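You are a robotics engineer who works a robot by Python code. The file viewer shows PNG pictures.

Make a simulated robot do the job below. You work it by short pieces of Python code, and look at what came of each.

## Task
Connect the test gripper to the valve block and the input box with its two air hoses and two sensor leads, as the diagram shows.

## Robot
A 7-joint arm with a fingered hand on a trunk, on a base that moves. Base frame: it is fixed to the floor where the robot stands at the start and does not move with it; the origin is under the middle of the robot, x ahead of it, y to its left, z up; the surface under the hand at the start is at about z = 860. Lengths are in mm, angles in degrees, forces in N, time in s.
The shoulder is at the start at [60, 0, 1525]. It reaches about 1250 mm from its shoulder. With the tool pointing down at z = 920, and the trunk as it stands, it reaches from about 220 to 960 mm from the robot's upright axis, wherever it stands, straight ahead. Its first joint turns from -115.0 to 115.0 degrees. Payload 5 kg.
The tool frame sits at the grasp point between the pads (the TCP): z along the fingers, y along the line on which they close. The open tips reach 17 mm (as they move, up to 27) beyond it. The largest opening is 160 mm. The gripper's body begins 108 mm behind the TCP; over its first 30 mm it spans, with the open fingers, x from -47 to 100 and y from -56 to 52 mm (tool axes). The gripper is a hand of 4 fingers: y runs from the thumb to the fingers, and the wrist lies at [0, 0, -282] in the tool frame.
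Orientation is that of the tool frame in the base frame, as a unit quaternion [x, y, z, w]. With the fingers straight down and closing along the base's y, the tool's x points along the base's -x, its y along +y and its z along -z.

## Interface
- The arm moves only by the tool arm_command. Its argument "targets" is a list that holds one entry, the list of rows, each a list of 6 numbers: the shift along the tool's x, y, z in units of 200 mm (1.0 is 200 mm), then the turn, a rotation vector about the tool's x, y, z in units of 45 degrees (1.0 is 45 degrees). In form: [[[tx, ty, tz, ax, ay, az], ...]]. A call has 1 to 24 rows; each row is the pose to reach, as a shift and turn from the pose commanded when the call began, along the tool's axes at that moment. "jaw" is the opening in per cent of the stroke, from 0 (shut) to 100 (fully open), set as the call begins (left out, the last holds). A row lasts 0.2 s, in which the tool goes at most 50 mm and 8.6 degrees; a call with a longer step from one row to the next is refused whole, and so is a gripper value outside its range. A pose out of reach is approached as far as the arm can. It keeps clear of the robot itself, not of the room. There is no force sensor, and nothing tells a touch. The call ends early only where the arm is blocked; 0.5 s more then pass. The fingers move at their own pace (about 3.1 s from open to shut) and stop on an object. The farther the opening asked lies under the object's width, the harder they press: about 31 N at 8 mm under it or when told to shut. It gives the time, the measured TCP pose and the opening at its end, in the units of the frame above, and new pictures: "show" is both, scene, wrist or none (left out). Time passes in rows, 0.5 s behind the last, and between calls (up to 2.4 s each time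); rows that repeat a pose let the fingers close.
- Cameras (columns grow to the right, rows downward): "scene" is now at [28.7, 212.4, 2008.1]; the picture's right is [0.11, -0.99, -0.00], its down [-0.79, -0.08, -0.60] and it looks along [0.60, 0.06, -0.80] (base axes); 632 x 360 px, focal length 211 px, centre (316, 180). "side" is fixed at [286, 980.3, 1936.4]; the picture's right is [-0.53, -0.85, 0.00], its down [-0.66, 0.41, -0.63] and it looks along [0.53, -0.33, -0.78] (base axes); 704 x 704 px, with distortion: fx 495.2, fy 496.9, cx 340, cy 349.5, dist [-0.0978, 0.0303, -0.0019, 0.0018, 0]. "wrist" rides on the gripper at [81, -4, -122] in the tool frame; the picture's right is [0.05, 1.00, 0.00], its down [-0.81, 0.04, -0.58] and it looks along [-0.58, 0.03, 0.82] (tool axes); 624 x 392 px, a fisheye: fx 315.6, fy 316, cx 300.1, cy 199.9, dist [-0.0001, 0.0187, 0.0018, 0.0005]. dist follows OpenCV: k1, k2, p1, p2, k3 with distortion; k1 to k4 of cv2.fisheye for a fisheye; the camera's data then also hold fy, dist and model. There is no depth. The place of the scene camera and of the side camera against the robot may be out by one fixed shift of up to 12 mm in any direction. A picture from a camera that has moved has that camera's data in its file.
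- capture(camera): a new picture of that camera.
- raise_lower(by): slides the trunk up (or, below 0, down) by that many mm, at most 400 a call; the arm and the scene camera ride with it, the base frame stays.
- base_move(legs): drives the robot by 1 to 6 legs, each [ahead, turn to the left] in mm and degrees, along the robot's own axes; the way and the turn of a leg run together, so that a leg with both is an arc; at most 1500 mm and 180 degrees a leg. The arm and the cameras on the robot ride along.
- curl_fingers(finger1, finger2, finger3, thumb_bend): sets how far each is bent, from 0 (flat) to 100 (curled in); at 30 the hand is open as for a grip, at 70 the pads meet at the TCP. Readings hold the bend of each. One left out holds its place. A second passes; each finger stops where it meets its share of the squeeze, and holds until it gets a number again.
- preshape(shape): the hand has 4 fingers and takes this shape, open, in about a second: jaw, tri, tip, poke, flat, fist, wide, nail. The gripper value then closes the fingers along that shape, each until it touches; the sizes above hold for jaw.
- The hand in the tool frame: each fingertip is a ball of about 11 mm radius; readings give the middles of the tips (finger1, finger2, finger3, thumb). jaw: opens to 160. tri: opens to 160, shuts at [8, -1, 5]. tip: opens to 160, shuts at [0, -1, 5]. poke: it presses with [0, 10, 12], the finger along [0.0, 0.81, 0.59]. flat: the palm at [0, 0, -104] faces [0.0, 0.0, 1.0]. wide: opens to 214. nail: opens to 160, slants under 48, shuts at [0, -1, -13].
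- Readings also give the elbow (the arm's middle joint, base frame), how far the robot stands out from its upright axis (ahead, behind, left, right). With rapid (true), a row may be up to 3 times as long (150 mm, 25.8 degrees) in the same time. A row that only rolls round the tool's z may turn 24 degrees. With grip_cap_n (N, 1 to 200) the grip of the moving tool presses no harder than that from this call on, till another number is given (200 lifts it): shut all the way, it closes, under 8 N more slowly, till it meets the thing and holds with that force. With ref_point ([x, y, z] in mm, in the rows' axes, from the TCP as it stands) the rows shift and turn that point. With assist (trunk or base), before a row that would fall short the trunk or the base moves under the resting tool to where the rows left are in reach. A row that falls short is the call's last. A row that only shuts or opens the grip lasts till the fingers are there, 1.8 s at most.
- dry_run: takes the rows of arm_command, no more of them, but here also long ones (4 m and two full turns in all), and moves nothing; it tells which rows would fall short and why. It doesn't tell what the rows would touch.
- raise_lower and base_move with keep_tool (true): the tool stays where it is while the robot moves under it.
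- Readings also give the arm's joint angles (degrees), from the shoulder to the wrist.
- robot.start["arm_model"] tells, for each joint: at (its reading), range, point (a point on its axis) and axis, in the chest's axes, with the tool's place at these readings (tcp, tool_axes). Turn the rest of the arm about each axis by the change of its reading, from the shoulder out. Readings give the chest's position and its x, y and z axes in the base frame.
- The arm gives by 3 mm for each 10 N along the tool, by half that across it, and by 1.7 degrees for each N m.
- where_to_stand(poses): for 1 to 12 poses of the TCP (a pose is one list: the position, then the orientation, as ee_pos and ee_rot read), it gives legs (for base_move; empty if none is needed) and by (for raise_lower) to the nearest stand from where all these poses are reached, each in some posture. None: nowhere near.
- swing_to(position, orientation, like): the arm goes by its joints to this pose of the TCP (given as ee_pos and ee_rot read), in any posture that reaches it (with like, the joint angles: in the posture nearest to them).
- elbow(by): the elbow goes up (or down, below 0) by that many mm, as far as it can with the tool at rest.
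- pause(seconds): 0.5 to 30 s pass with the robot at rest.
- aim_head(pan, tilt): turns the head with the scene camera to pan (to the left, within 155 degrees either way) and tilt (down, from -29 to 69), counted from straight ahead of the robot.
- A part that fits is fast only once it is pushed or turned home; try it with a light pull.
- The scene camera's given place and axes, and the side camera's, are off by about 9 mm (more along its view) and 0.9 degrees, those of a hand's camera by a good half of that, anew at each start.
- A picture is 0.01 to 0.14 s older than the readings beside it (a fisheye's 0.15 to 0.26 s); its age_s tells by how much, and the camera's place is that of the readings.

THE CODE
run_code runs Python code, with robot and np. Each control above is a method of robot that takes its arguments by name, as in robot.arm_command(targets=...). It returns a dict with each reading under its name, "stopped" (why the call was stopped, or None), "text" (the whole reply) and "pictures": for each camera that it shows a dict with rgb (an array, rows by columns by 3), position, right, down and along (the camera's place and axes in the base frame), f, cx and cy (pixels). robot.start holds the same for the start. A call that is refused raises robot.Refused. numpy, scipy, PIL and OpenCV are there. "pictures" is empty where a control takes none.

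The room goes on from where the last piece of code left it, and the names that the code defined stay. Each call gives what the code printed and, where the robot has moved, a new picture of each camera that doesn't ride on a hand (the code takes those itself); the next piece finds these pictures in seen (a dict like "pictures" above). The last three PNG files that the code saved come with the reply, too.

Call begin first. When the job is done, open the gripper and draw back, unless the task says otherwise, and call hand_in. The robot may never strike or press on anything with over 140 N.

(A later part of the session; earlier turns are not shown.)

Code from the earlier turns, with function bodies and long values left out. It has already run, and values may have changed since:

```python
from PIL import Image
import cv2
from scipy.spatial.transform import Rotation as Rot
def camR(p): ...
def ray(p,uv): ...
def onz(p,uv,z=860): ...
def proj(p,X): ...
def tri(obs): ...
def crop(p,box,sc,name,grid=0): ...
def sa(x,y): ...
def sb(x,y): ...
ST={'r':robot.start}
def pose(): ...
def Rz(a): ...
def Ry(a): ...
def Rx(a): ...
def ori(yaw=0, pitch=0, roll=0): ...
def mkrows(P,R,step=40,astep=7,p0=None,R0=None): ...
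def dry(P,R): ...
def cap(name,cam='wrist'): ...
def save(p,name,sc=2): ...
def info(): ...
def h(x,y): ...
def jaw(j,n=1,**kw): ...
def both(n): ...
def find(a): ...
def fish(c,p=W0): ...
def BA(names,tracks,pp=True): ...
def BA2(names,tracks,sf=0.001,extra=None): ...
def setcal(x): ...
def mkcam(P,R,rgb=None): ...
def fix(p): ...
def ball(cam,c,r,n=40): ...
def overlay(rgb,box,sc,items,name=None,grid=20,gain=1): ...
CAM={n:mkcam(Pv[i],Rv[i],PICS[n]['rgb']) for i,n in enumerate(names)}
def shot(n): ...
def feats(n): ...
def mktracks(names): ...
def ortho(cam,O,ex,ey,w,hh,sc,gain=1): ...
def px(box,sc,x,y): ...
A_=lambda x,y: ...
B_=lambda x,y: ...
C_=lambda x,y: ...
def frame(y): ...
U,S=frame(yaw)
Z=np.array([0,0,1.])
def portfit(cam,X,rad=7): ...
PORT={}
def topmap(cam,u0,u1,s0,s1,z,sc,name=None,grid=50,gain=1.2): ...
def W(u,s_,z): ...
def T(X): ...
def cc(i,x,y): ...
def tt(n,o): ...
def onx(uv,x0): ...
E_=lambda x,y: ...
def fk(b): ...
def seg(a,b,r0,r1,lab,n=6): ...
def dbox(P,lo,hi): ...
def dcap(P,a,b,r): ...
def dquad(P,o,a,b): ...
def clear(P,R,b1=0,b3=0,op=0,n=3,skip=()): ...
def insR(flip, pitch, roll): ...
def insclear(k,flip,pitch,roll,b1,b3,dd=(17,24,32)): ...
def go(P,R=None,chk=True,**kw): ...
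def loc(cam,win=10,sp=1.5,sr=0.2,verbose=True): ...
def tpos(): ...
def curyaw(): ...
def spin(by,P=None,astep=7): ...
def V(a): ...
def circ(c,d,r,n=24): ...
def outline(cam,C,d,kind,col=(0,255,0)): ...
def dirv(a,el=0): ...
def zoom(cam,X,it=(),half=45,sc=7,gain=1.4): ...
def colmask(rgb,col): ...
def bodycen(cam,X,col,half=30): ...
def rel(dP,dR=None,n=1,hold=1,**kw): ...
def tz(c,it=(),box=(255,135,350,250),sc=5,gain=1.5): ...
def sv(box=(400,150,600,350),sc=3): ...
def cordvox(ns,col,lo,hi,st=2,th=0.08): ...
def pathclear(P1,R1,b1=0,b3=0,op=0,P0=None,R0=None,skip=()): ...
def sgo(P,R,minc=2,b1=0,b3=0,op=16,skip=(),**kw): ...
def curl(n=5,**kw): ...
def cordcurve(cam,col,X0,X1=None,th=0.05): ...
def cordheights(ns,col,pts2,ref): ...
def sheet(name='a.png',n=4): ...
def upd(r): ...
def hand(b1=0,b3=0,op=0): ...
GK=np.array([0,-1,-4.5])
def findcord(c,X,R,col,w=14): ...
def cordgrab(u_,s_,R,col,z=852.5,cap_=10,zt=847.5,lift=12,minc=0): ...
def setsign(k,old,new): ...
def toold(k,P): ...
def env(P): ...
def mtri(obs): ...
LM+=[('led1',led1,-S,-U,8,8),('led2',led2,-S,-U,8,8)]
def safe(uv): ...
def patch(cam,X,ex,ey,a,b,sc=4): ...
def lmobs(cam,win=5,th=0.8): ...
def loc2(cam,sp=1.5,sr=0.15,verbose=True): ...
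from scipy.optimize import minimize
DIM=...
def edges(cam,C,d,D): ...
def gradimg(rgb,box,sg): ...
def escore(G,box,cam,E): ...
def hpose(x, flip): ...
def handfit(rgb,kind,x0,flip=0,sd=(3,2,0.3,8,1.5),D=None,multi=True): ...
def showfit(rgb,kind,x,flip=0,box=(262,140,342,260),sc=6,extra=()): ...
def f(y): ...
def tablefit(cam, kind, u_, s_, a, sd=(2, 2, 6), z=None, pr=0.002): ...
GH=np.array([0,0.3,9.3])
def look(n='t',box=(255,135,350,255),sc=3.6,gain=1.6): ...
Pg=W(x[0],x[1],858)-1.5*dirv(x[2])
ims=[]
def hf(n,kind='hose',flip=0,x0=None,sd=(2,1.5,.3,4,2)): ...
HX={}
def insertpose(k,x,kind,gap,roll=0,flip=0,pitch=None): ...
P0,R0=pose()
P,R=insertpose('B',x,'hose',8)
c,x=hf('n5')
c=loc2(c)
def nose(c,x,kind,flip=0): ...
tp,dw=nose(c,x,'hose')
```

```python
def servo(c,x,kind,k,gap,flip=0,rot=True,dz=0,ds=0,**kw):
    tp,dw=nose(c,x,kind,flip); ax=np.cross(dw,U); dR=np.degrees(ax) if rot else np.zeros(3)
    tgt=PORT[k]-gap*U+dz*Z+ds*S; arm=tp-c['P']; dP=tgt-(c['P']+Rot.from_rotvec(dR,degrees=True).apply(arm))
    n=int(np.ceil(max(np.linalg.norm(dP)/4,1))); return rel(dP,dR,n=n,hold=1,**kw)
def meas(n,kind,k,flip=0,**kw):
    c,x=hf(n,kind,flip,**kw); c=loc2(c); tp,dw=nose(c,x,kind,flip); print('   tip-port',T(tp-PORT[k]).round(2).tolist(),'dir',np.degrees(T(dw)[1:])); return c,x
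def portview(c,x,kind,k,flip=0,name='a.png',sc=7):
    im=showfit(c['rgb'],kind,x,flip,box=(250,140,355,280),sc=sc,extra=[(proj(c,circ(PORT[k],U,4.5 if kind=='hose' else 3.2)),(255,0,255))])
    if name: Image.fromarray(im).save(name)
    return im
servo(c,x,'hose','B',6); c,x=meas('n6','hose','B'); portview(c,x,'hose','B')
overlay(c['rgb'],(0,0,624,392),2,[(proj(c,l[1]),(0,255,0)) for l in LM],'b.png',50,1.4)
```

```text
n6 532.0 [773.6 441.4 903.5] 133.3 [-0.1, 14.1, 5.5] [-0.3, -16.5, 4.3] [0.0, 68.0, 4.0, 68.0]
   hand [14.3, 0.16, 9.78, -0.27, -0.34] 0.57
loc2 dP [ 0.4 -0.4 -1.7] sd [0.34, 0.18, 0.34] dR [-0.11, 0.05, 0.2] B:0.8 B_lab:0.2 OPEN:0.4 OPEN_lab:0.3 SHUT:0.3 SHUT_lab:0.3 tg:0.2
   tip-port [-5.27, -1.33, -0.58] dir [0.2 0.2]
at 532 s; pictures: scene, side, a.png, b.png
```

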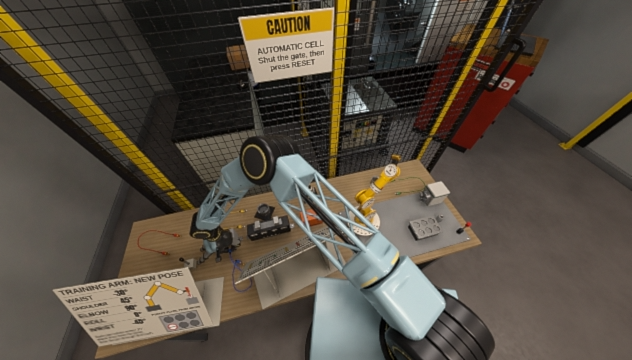

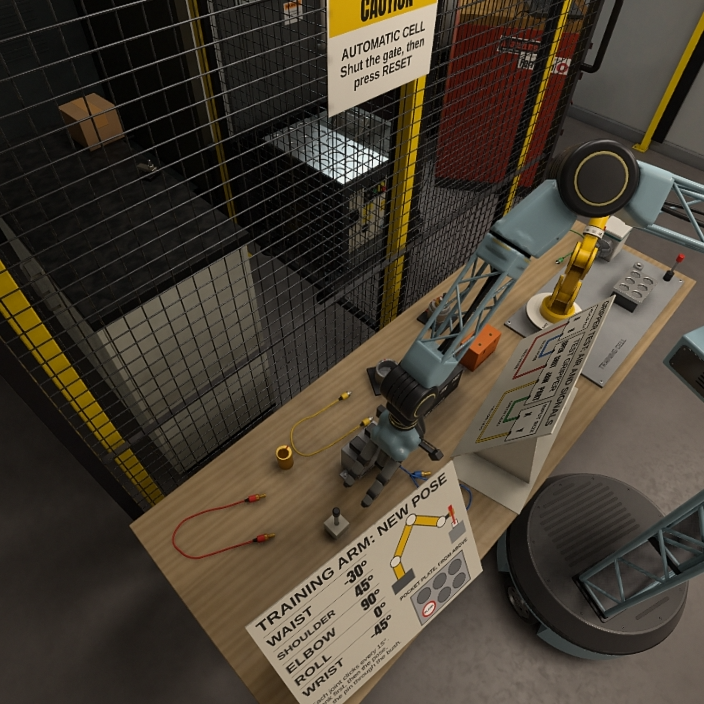

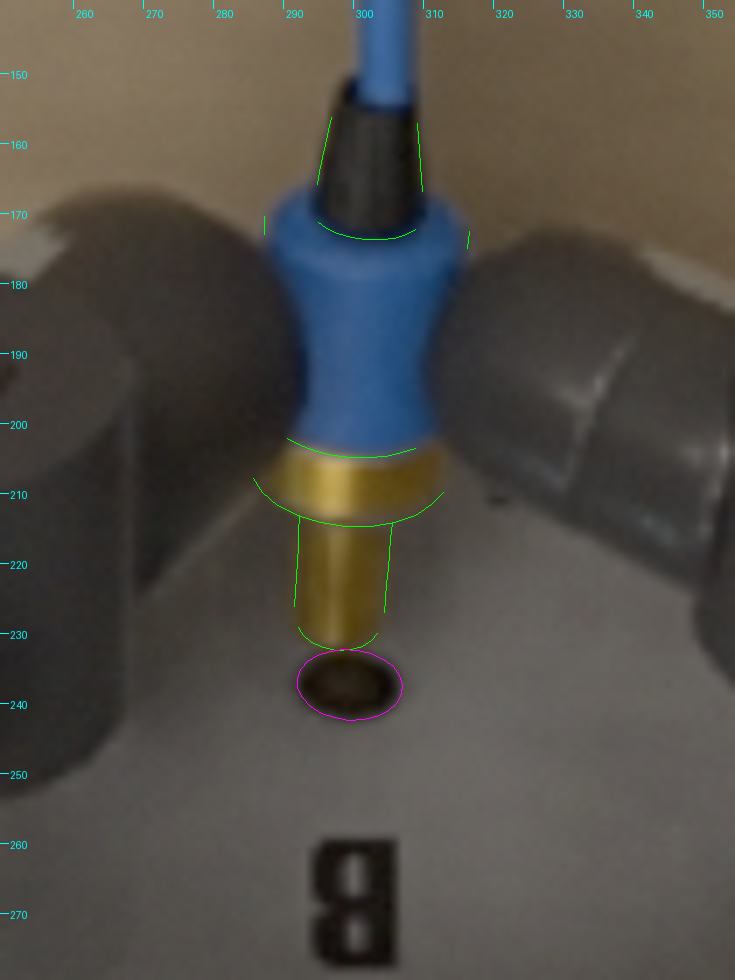

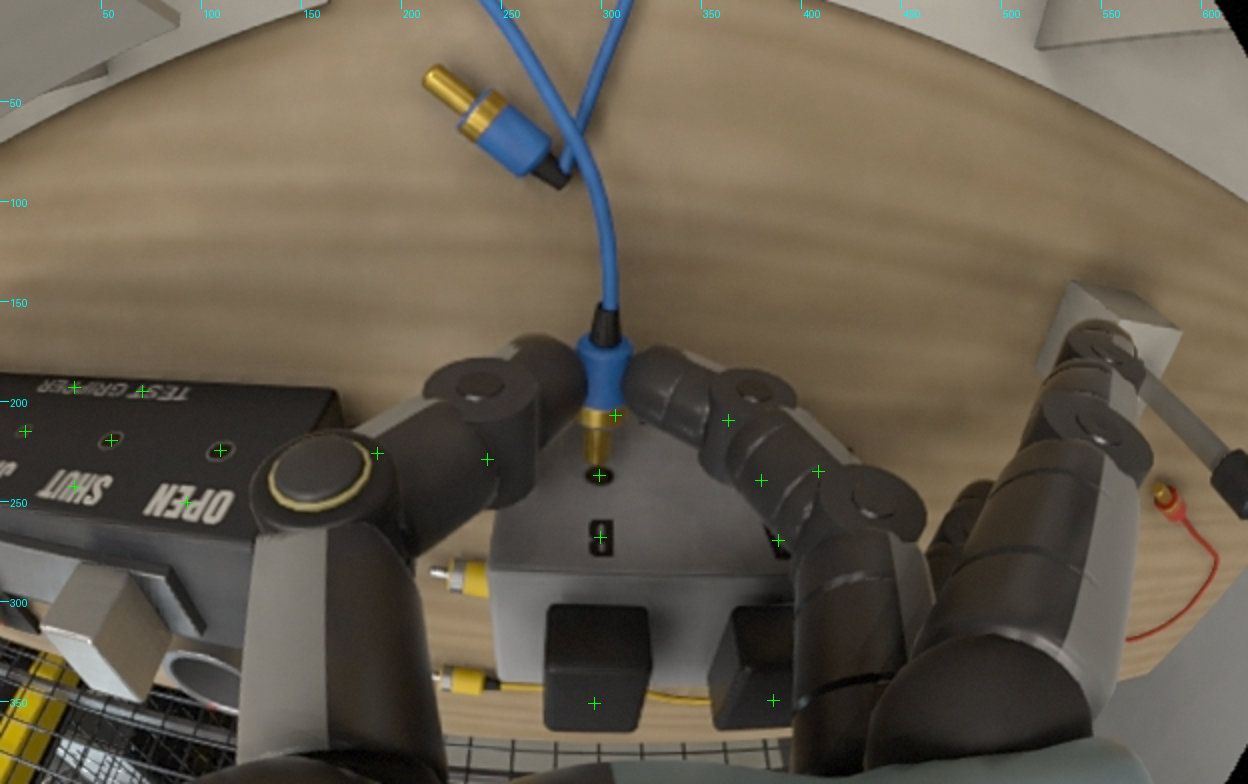

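```python
servo(c,x,'hose','B',2,rot=False,ds=-0.3); c,x=meas('n7','hose','B'); v=[portview(c,x,'hose','B',name=None,sc=5)]
servo(c,x,'hose','B',-1,rot=False); c,x=meas('n8','hose','B'); v.append(portview(c,x,'hose','B',name=None,sc=5))
rel(3*U); c,x=meas('n9','hose','B'); v.append(portview(c,x,'hose','B',name=None,sc=5))
Image.fromarray(np.hstack(v)).save('a.png')
```

```text
n7 532.6 [778.  441.1 903.5] 133.3 [-0.1, 14.1, 5.5] [-0.3, -16.5, 4.3] [0.0, 68.0, 4.0, 68.0]
   hand [14.33, 0.27, 9.78, 0.14, 0.19] 0.59
loc2 dP [-0.6  0.3 -0. ] sd [0.35, 0.18, 0.35] dR [0.03, 0.0, -0.02] B_lab:0.1 OPEN:0.4 OPEN_lab:0.1 SHUT:0.1 SHUT_lab:0.1
   tip-port [-1.84, -0.65, 1.38] dir [0.4 0.7]
n8 533.7 [780.7 443.  902.2] 133.3 [-0.1, 14.1, 5.5] [-0.3, -16.5, 4.3] [0.0, 68.0, 4.0, 68.0]
   hand [14.46, 0.06, 9.84, -0.79, 1.05] 0.58
loc2 dP [-0.2 -0.2  0.3] sd [0.35, 0.18, 0.35] dR [0.03, 0.0, -0.01] B_lab:0.0 OPEN:0.3 OPEN_lab:0.2 SHUT:0.2 SHUT_lab:0.1
   tip-port [1.45, 0.04, 0.92] dir [-0.5  1.6]
n9 534.5 [782.6 442.8 903.4] 133.3 [-0.1, 14.1, 5.5] [-0.3, -16.5, 4.3] [0.0, 68.0, 4.0, 68.0]
   hand [13.76, 0.09, 9.91, -0.31, -3.61] 0.54
loc2 dP [ 0.6 -0.5 -0.4] sd [0.34, 0.17, 0.35] dR [-0.01, 0.02, -0.01] B_lab:0.1 OPEN:0.4 OPEN_lab:0.1 SHUT:0.3 SHUT_lab:0.0 tg2:0.5
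   tip-port [3.39, -0.13, -1.17] dir [-0.1 -3.1]
at 535 s; pictures: scene, side, a.png
```

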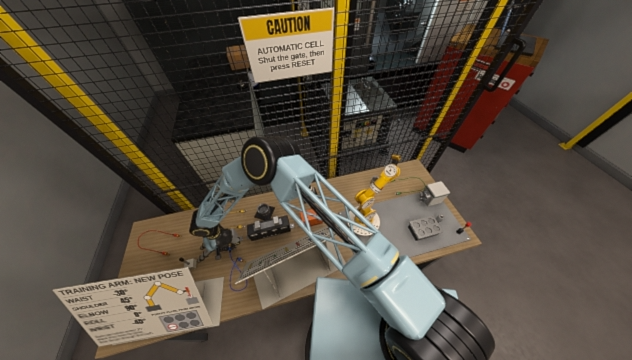

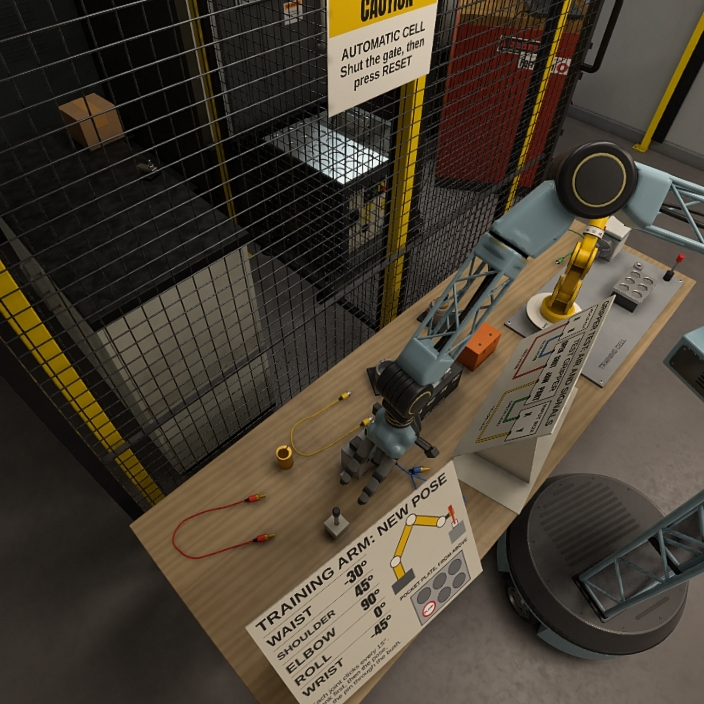

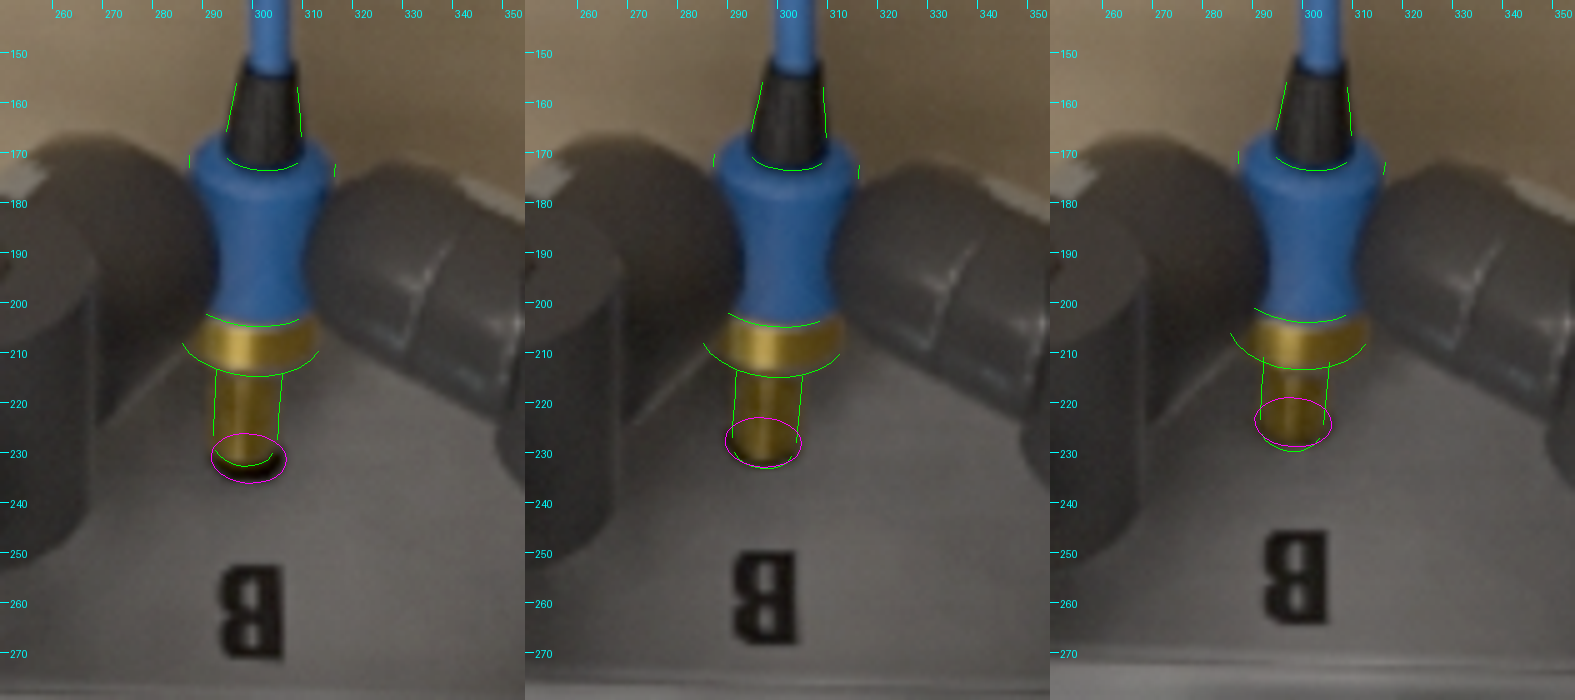

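```python
def slip(c,ref,box=(290,148,316,182)):
    f=lambda im:cv2.resize(np.log(im.astype(np.float32)+20),None,fx=4,fy=4,interpolation=cv2.INTER_CUBIC)
    t=f(ref['rgb'][box[1]:box[3],box[0]:box[2]]); m=cv2.matchTemplate(f(c['rgb'][box[1]-12:box[3]+12,box[0]-8:box[2]+8]),t,cv2.TM_CCOEFF_NORMED); i,j=np.unravel_index(m.argmax(),m.shape)
    return (j/4-8,i/4-12,round(float(m.max()),2))
def push(d,k,ref,x,flip=0,box=(290,158,316,182),dz=0,ds=0):
    rel(d*U+dz*Z+ds*S,n=max(1,int(abs(d)/2))); c=loc2(look('p'),verbose=False); C,dd=hpose(x,flip)
    print('   push',d,'collar-port',T(c['P']+c['R']@C-PORT[k]).round(2).tolist(),'slip px',slip(c,ref,box)); return c
ims=[]; xr=np.array([14.3,.2,9.78,0,0]); ref=CAM['n7']
for d in (4,4,3,2): c=push(d,'B',ref,xr)
sheet()
```

```text
p 535.5 [785.9 442.6 902.5] 133.3 [-0.1, 14.1, 5.5] [-0.3, -16.5, 4.3] [0.0, 68.0, 4.0, 68.0]
   push 4 collar-port [-11.35, -0.02, 0.38] slip px (np.float64(0.0), np.float64(-1.25), 0.99)
p 536.3 [789.8 442.6 904.2] 133.2 [-0.4, 13.0, 6.5] [-0.3, -16.5, 4.3] [0.0, 69.0, 4.0, 68.0]
   push 4 collar-port [-7.04, 0.16, 0.71] slip px (np.float64(-0.25), np.float64(-5.25), 0.98)
p 537.0 [793.  442.6 903.9] 133.3 [-0.4, 13.0, 6.5] [-0.3, -16.5, 4.3] [0.0, 69.0, 4.0, 68.0]
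   push 3 collar-port [-3.46, 0.23, 1.14] slip px (np.float64(-0.25), np.float64(-9.0), 0.98)
p 538.1 [794.6 442.5 903.5] 133.2 [-0.4, 13.0, 6.5] [-0.3, -16.5, 4.3] [0.0, 69.0, 4.0, 68.0]
   push 2 collar-port [-2.1, 0.17, 1.38] slip px (np.float64(-0.25), np.float64(-11.0), 0.98)
at 538 s; pictures: scene, side, a.png
```

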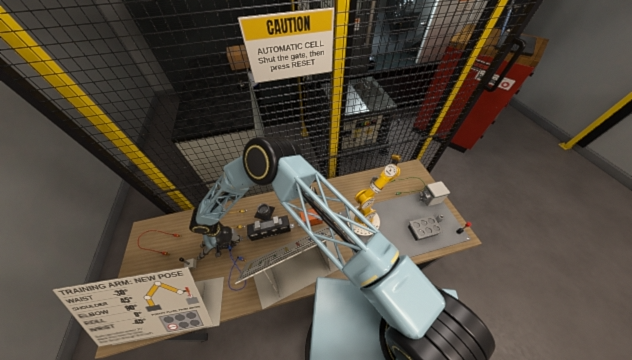

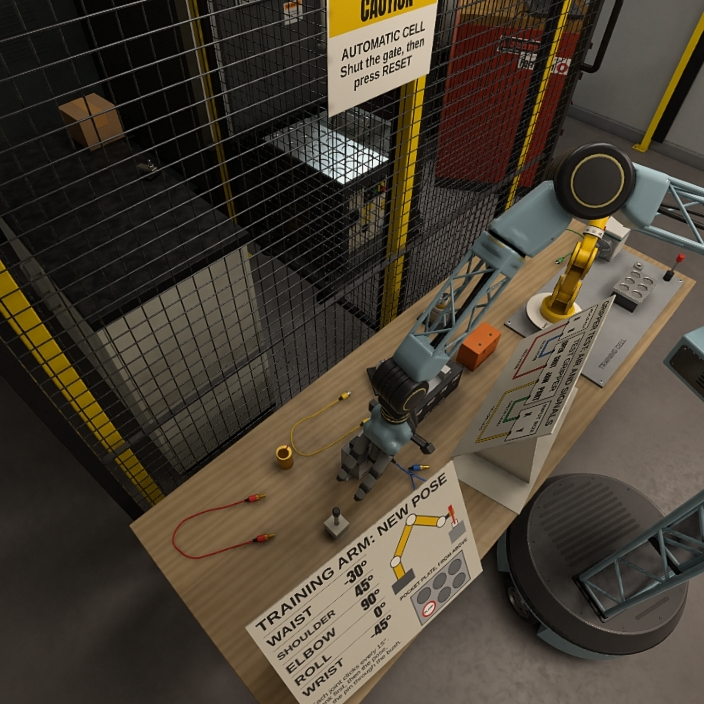

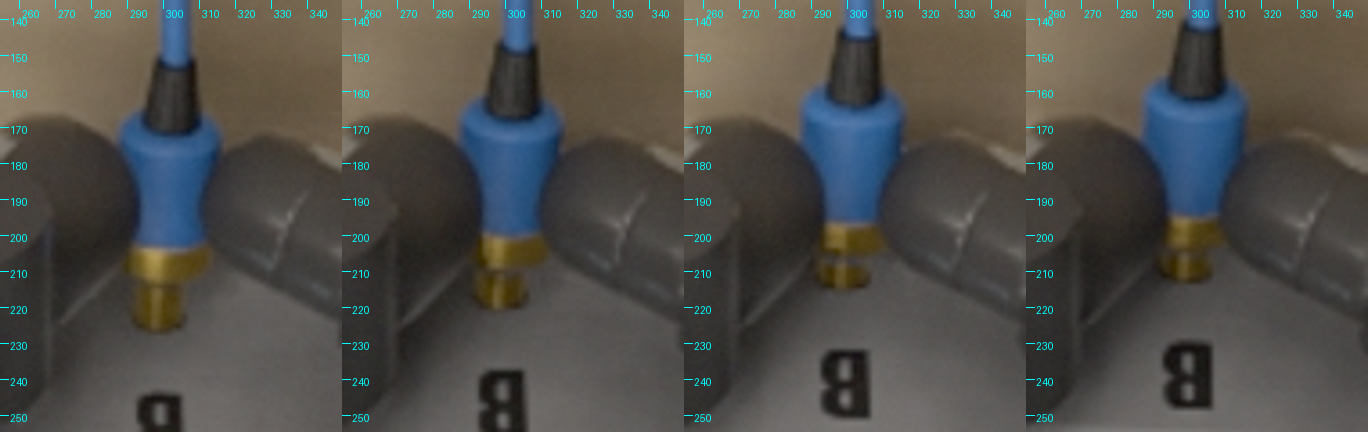

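```python
ims=[]; jaw(14,1); jaw(14,2); c=loc2(look('q0'))
def portplug(c,kind,k,g0,sd=(3,1.5,1.5),beh=True):
    # plug in the port: gap of the collar, yaw, pitch about the mouth
    D=DIM[kind]; uv=proj(c,PORT[k]-18*U); box=np.array([max(0,uv[0]-80),max(0,uv[1]-80),min(624,uv[0]+80),min(392,uv[1]+80)]).astype(int)
    G1=gradimg(c['rgb'],box,1.2);G2=gradimg(c['rgb'],box,.55); sd=np.array(sd); x0=np.array([g0,0,0.])
    def E(x):
        d=dirv(x[1],x[2]); return edges(c,PORT[k]-x[0]*d,d,D)[3:]
    def f(y,G): return -escore(G,box,c,E(x0+y*sd))+0.003*(y@y)
    y=min([np.array([a,0,0]) for a in np.linspace(-1.5,1.5,13)],key=lambda y:f(y,G1))
    for G,h_ in((G1,.3),(G2,.12)): r=minimize(f,y,args=(G,),method='Nelder-Mead',options=dict(initial_simplex=np.vstack([y,y+h_*np.eye(3)]),xatol=.01,fatol=1e-5)); y=r.x
    x=x0+y*sd; print('   in port: gap,yaw,pitch',x.round(2).tolist(),round(-r.fun,2))
    return x,zoom(c,PORT[k]-15*U,[(proj(c,e),(0,255,0)) for e in E(x)],half=50,sc=6)
xp,im=portplug(c,'hose','B',8); Image.fromarray(im).save('a.png')
```

```text
q0 540.1 [796.9 442.1 902.6] 23.7 [0.0, 21.6, 5.7] [0.3, -23.7, 4.5] [2.0, 64.0, 2.0, 64.0]
loc2 dP [-0.5 -0.  -0.2] sd [0.32, 0.15, 0.35] dR [-0.03, -0.01, -0.01] B_lab:0.1 OPEN:0.4 OPEN_lab:0.1 SHUT:0.2 tg2:0.6
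   in port: gap,yaw,pitch [8.4, 0.69, -1.45] 0.61
at 540 s; pictures: scene, side, a.png
```

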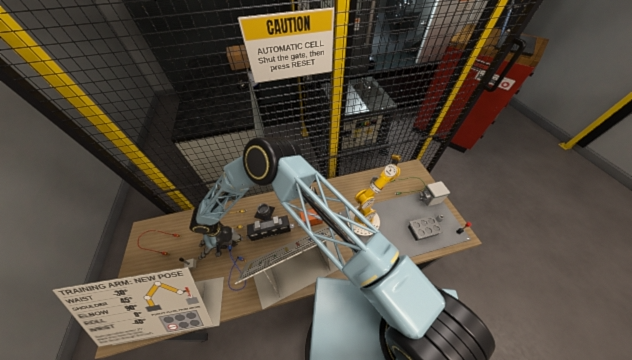

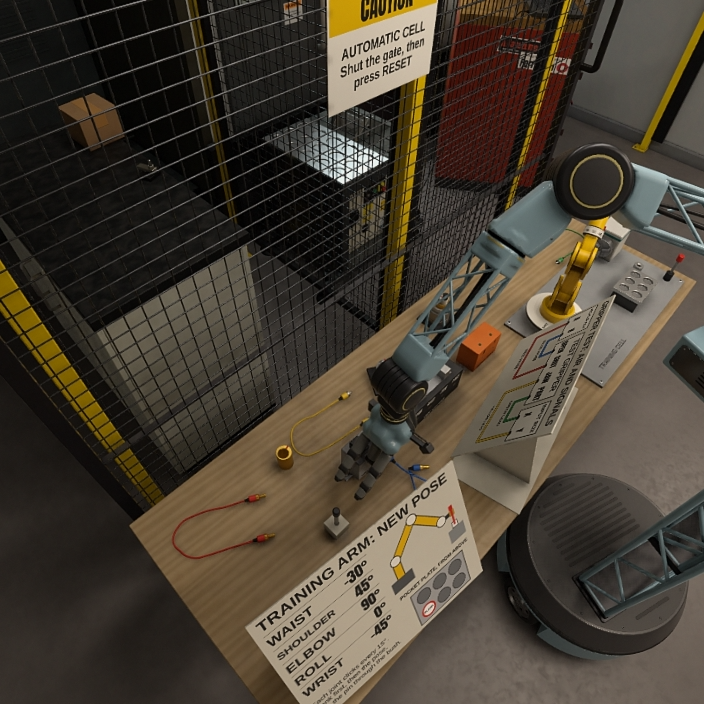

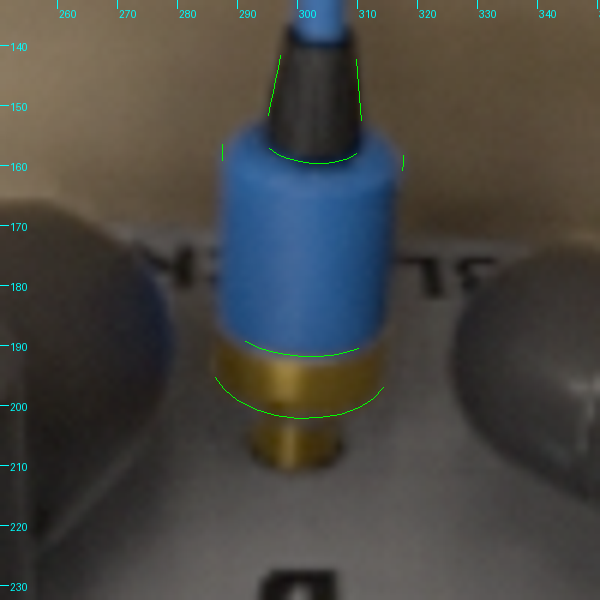

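```python
import inspect
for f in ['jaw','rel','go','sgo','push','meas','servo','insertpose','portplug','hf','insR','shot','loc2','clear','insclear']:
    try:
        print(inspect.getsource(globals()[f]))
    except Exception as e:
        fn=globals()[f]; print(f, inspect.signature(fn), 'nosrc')
print(tpos()); 
c=shot('q1'); save(c['rgb'],'q1') if False else None
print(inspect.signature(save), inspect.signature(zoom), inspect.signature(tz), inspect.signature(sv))
```

```text
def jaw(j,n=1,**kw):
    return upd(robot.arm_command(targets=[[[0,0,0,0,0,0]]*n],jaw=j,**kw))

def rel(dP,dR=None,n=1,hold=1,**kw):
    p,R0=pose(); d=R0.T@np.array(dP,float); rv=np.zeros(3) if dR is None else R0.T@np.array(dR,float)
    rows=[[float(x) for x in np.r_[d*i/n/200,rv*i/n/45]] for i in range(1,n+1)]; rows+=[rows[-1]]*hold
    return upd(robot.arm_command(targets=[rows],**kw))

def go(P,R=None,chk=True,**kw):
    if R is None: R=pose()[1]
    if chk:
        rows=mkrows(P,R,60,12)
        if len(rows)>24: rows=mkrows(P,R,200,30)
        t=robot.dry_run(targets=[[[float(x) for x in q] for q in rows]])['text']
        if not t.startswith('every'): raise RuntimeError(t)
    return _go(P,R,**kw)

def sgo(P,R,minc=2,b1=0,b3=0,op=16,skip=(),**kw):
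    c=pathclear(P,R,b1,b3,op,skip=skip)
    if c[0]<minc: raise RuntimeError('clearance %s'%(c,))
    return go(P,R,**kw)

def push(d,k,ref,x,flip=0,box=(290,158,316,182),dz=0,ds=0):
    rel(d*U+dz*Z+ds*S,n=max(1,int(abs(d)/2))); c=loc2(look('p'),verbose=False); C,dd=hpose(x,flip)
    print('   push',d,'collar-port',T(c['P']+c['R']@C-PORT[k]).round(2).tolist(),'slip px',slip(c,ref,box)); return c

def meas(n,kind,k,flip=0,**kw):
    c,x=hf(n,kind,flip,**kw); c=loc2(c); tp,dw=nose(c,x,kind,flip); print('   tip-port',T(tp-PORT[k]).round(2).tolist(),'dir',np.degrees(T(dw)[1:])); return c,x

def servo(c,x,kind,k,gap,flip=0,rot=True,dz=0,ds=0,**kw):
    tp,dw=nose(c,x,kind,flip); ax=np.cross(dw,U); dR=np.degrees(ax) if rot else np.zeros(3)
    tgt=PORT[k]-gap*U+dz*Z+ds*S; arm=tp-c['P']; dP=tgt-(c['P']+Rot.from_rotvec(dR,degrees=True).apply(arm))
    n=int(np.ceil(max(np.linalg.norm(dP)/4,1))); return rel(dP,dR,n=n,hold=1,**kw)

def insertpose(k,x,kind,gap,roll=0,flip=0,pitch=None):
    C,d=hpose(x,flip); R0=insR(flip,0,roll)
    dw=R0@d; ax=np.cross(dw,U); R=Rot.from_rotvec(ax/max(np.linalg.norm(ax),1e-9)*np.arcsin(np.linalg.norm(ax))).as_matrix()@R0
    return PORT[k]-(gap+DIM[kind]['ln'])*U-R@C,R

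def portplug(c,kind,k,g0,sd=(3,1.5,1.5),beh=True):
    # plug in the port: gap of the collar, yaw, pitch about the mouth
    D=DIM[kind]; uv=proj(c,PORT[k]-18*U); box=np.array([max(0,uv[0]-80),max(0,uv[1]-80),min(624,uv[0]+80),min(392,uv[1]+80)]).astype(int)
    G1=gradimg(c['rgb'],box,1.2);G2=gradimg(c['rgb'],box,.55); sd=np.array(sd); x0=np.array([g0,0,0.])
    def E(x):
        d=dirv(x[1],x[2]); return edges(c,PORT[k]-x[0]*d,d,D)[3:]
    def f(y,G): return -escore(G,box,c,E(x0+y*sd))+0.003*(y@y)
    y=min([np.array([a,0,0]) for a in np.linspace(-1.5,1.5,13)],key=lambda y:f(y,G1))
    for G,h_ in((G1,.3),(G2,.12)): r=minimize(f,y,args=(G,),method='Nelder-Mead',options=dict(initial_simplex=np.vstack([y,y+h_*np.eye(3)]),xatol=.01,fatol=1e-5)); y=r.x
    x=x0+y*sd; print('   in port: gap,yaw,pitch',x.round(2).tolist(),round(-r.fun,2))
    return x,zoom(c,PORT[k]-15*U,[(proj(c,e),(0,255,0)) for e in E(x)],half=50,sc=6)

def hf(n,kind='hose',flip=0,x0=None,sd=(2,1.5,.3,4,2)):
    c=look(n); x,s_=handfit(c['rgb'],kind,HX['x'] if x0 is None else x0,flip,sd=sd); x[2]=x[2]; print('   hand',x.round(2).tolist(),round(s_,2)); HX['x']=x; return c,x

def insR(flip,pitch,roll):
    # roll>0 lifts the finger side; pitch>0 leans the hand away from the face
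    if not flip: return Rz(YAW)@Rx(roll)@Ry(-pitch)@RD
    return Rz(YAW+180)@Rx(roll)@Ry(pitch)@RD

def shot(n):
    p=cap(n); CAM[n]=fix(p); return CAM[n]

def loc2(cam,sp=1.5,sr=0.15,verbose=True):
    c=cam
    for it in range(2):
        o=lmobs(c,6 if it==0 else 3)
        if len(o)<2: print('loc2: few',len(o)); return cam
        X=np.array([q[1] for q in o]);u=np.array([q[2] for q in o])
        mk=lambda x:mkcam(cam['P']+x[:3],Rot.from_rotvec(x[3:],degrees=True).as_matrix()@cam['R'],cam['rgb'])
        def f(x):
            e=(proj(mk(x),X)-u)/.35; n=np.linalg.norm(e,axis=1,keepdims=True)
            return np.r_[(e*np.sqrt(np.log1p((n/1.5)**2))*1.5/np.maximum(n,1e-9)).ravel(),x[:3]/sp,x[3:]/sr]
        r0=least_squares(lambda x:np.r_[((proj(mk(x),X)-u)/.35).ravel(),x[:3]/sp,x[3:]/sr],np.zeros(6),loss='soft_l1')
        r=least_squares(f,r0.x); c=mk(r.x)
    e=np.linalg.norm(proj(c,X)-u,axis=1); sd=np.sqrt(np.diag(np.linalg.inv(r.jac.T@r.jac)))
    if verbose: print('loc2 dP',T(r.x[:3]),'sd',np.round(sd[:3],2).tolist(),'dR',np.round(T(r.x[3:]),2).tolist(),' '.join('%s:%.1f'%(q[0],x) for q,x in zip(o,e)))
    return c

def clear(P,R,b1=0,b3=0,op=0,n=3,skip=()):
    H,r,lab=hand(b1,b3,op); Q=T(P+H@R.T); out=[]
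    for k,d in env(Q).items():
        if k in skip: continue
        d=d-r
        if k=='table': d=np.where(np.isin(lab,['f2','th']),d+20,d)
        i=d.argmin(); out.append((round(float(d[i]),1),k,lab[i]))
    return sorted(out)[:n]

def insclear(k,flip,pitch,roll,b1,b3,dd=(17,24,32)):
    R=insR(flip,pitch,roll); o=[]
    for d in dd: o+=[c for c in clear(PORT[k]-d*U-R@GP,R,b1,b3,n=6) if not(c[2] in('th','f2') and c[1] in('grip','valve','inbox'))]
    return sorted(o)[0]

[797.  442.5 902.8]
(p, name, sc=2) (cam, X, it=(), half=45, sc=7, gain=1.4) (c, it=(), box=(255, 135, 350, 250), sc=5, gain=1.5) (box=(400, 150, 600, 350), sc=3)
at 540 s; pictures: none, as the robot has not moved
```

```python
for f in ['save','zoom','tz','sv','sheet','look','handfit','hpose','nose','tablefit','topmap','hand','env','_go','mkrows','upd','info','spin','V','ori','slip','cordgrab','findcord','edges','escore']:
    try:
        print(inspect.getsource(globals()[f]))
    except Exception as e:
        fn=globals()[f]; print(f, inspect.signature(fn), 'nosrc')
c=loc2(CAM['q1']); xp,img=portplug(c,'hose','B',8.4); save(img,'a',1); save(c['rgb'],'b',2); print(DIM)
```

```text
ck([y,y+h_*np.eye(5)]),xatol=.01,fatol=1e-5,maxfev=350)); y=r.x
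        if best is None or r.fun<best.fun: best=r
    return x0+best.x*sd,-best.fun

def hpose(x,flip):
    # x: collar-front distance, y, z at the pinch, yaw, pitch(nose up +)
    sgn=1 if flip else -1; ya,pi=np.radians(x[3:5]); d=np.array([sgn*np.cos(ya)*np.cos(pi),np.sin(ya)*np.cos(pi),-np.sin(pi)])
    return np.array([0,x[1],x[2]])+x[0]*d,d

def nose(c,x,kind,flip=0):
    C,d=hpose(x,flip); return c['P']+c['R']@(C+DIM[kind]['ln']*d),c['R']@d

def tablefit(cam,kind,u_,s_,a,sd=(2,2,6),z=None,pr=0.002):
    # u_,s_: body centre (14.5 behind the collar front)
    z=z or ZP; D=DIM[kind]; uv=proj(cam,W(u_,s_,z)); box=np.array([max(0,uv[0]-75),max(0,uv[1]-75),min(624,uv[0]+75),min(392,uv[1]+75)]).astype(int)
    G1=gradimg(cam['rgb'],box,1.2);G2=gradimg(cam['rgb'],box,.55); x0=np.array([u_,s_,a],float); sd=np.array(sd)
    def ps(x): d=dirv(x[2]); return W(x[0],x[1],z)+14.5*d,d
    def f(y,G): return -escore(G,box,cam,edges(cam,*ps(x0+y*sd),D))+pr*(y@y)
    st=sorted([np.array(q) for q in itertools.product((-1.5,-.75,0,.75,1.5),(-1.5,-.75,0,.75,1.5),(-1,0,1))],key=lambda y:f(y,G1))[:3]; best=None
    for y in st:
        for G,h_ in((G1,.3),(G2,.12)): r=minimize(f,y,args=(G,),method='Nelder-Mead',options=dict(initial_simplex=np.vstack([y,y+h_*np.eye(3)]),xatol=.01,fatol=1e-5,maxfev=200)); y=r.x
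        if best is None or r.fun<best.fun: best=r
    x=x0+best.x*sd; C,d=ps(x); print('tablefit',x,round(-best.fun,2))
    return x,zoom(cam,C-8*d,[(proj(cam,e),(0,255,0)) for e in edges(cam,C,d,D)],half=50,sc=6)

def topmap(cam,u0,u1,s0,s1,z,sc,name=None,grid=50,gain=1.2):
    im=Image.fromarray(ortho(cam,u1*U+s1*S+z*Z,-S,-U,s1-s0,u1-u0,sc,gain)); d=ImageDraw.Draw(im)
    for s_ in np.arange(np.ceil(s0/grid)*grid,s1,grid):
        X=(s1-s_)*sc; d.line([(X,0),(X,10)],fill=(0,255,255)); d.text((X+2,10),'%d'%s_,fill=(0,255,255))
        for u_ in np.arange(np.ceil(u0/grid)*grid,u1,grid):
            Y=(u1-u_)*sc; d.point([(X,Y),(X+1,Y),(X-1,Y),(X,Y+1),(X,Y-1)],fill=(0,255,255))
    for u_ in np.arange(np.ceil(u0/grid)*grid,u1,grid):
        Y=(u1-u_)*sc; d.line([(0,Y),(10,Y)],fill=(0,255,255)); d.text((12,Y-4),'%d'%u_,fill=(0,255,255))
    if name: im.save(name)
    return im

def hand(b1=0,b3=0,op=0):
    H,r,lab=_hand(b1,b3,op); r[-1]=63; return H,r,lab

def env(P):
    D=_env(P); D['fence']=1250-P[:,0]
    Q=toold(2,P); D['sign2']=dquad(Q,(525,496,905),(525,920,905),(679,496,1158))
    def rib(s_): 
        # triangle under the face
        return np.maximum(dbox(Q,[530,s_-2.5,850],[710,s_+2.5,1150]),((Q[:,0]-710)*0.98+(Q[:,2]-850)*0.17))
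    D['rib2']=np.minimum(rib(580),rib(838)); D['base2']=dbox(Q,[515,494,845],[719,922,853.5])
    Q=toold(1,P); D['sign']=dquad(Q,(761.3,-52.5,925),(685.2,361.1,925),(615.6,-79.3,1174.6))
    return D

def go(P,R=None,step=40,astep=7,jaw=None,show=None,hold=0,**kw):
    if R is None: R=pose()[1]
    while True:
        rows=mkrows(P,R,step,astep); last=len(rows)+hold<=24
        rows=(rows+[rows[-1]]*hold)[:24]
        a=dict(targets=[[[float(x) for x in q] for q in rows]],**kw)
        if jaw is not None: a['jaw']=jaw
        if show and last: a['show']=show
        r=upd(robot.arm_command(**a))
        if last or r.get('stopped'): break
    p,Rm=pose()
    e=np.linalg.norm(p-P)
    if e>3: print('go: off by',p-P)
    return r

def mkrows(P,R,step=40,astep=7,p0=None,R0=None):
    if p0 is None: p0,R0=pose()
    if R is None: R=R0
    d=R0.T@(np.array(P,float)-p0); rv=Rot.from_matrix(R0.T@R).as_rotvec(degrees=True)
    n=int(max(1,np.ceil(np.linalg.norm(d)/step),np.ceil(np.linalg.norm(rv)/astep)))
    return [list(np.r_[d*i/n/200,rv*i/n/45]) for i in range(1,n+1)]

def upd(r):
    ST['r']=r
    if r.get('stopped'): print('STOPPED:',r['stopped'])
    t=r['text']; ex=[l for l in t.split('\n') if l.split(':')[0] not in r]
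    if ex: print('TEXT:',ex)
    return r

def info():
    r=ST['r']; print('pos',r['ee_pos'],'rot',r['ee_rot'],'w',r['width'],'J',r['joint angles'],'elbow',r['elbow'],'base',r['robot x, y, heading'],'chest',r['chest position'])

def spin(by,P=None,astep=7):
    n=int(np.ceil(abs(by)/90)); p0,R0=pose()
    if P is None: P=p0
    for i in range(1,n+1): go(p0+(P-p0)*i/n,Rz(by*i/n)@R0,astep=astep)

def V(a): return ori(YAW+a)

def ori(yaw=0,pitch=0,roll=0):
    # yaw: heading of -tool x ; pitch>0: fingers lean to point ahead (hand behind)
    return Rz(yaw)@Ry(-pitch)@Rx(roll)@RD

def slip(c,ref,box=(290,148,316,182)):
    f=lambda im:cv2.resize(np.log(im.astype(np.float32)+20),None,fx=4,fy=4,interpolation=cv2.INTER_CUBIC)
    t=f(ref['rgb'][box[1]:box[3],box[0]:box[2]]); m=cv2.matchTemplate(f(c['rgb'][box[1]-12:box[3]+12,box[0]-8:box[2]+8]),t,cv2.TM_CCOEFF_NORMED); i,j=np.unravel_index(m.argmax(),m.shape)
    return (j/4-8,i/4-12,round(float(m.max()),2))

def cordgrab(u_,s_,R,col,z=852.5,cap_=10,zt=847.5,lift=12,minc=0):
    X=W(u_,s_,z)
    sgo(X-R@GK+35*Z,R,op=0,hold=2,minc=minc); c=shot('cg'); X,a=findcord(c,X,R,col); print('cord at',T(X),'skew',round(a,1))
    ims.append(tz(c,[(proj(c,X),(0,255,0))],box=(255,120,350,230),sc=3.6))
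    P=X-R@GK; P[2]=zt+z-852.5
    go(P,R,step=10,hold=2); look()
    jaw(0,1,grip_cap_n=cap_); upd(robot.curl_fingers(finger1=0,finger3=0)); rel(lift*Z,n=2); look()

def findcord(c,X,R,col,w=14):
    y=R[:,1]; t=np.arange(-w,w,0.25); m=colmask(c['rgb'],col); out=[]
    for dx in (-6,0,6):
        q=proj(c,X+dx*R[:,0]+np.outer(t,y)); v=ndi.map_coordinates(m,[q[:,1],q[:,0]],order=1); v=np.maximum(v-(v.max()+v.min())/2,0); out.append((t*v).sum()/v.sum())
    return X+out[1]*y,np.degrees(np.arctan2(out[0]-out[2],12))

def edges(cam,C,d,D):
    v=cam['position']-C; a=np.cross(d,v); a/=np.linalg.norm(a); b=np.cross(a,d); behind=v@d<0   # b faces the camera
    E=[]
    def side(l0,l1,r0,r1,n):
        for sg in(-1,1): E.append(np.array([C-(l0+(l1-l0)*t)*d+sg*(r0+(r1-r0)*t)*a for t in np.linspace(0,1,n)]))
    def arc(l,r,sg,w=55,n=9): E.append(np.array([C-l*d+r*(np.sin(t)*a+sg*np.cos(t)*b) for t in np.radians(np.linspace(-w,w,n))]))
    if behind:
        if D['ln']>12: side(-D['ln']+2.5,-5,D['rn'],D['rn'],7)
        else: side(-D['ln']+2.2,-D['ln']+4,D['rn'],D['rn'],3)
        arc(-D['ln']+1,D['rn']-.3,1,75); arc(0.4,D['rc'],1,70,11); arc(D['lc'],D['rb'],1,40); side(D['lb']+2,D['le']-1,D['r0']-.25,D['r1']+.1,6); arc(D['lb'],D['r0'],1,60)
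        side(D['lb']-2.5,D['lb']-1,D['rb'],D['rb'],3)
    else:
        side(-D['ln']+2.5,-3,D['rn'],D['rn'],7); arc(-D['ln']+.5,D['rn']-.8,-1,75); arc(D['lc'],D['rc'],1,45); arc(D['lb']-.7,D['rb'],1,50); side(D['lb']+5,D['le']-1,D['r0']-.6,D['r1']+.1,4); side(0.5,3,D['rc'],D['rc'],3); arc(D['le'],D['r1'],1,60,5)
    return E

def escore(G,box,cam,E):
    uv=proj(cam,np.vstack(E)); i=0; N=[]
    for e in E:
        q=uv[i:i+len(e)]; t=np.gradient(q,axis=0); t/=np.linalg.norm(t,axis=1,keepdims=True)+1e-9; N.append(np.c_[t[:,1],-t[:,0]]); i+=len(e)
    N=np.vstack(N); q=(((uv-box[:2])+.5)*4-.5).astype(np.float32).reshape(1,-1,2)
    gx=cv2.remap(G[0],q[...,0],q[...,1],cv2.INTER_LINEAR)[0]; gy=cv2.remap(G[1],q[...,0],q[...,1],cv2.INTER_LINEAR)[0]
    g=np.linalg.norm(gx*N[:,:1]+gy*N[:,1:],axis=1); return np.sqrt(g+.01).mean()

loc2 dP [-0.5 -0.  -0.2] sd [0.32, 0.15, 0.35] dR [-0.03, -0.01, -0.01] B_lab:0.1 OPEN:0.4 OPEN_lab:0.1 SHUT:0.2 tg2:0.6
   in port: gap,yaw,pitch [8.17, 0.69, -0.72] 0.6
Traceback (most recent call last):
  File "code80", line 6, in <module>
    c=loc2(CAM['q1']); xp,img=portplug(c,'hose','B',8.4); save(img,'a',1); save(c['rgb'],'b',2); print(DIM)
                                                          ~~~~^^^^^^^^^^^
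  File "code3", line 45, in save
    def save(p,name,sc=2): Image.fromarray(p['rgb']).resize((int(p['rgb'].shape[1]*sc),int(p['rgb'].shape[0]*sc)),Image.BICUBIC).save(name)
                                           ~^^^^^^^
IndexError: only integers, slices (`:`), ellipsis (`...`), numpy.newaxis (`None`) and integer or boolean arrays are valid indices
at 540 s; pictures: none, as the robot has not moved
```

```python
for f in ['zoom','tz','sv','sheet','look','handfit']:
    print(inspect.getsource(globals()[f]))
img.save('a.png'); save(c,'b.png',2); print(DIM, GH, GK)
```

```text
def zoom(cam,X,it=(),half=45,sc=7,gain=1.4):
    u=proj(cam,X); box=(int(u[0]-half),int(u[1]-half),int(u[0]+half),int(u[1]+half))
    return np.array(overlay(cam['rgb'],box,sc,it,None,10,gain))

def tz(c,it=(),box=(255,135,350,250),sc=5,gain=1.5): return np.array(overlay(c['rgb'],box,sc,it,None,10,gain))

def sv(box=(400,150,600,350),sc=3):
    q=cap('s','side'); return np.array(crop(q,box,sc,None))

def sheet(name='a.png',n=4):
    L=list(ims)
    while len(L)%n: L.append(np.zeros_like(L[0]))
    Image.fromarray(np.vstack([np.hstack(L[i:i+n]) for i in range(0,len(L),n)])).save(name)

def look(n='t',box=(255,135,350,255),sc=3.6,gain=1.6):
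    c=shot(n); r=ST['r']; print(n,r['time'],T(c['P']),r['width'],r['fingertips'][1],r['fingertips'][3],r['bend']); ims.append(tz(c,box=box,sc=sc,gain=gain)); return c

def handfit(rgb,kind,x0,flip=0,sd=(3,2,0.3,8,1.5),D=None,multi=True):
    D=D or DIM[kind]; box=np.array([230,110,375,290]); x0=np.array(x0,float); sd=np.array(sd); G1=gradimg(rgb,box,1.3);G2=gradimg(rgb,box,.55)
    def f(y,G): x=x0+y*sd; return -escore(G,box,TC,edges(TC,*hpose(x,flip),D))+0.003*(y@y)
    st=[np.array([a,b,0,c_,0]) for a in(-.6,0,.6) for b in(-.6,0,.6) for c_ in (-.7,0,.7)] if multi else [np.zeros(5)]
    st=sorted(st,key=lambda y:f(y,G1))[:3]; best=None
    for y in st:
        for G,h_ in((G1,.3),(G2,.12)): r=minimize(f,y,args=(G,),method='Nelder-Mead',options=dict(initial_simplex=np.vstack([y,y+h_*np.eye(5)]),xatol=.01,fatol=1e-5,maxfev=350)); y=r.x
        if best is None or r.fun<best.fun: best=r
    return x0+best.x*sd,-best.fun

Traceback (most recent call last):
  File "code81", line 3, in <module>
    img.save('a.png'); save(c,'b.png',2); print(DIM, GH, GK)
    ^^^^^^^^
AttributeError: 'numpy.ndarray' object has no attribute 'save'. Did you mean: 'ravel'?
at 540 s; pictures: none, as the robot has not moved
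```

```python
def sav(a,n='a.png'): Image.fromarray(np.asarray(a)).save(n)
sav(img); save(c,'b.png',2); print(DIM, GH, GK); info(); print(ST['r']['fingertips'])
```

```text
{'hose': {'ln': np.float64(16.98), 'rn': np.float64(3.7399999999999998), 'lc': np.float64(6.63), 'rc': np.float64(7.930000000000001), 'lb': np.float64(23.42), 'rb': np.float64(7.550000000000001), 'le': 32.0, 'r0': np.float64(4.1000000000000005), 'r1': np.float64(2.96)}, 'sens': {'ln': 9.5, 'rn': 2.7, 'lc': 5.5, 'rc': 7.7, 'lb': 23.0, 'rb': 7.4, 'le': 32.0, 'r0': 4.2, 'r1': 3.0}} [0.  0.3 9.3] [ 0.  -1.  -4.5]
pos [681.4, 605.6, 902.8] rot [-0.112, 0.994, 0.001, 0.005] w 23.7 J [-44.3, 74.8, 34.6, 81.3, -56.2, 41.6, -7.9] elbow [667.5, 274.2, 1512.2] base [231.6, -33.3, -7.5] chest [230.1, -27.8, 1416.7]
[[30.7, 123.2, -13.5], [0.0, 21.6, 5.7], [-30.4, 124.0, -14.4], [0.3, -23.7, 4.5]]
at 540 s; pictures: a.png, b.png
```

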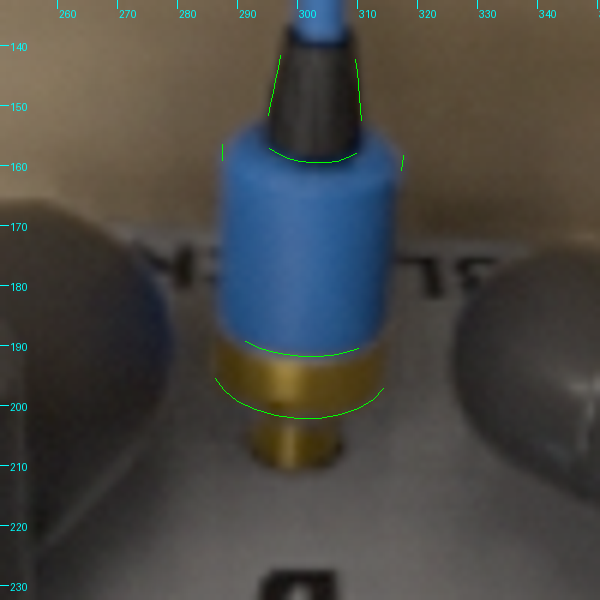

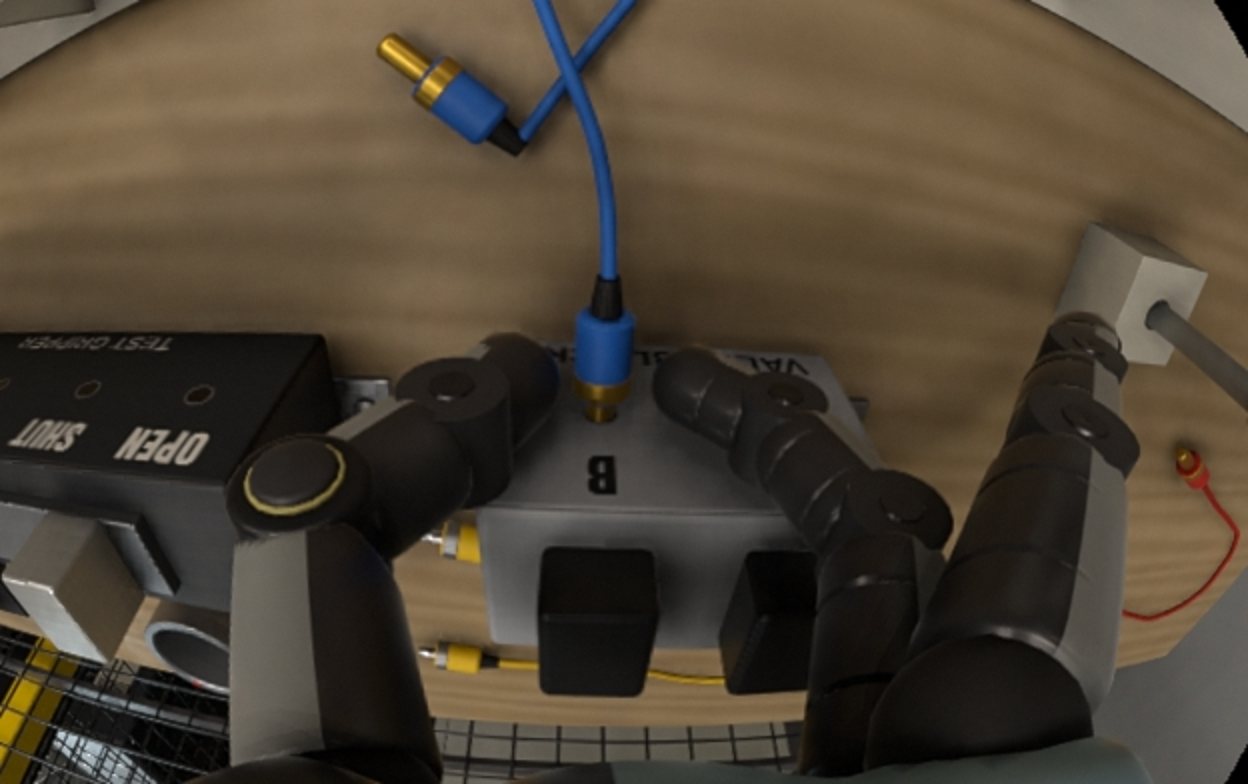

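```python
ims.clear()
def corr(c): return c['P']-pose()[0]
def goc(Pt,c,R=None,**kw):
    # go so that the localized TCP lands at Pt
    return go(Pt-corr(c),R,**kw)
c=loc2(shot('q1'))
Pt=PORT['B']-(8.2+17)*U-c['R']@np.array([0,-1,5.1])
goc(Pt,c,step=6,hold=1); c=loc2(look('q2')); print(T(c['P']),T(Pt))
jaw(0,1,grip_cap_n=30); upd(robot.curl_fingers(finger1=0,finger3=0))
c=loc2(look('q3')); xp,img=portplug(c,'hose','B',8.2)
for i in range(2):
    rel(4*U,n=2); c=loc2(look('q4'),verbose=False); print(T(c['P'])); xp,img=portplug(c,'hose','B',max(xp[0]-3.5,0))
sheet('a.png',4); sav(img,'b.png')
```

```text
loc2 dP [-0.5 -0.  -0.2] sd [0.32, 0.15, 0.35] dR [-0.03, -0.01, -0.01] B_lab:0.1 OPEN:0.4 OPEN_lab:0.1 SHUT:0.2 tg2:0.6
q2 541.0 [786.2 444.  898.3] 23.7 [0.0, 21.6, 5.7] [0.3, -23.7, 4.5] [2.0, 64.0, 2.0, 64.0]
loc2 dP [ 2.3 -0.5  0.8] sd [0.35, 0.16, 0.35] dR [0.02, 0.01, -0.04] B_lab:0.2 OPEN:0.4 OPEN_lab:0.1 SHUT:0.2 tg2:0.6
[788.4 443.5 899.1] [785.3 443.5 897.8]
q3 543.3 [787.1 443.8 898.1] 133.5 [0.0, 13.2, 4.9] [-0.1, -18.0, 3.5] [1.0, 69.0, 0.0, 66.0]
loc2 dP [-1.1 -0.3 -0.5] sd [0.35, 0.16, 0.35] dR [-0.0, 0.01, -0.03] B_lab:0.0 OPEN:0.4 OPEN_lab:0.1 SHUT:0.2 tg:0.4
   in port: gap,yaw,pitch [7.81, -0.45, -1.06] 0.6
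q4 544.0 [786.7 443.8 898.5] 133.5 [0.0, 13.2, 4.9] [-0.1, -18.0, 3.5] [1.0, 69.0, 0.0, 66.0]
[786.7 443.4 898.1]
   in port: gap,yaw,pitch [6.69, -0.43, -0.59] 0.6
q4 544.8 [789.1 443.6 898. ] 133.6 [0.0, 13.2, 4.9] [-0.1, -18.0, 3.5] [1.0, 69.0, 0.0, 66.0]
[788.9 443.6 898. ]
   in port: gap,yaw,pitch [4.61, -0.76, -0.18] 0.59
at 545 s; pictures: scene, side, a.png, b.png
```

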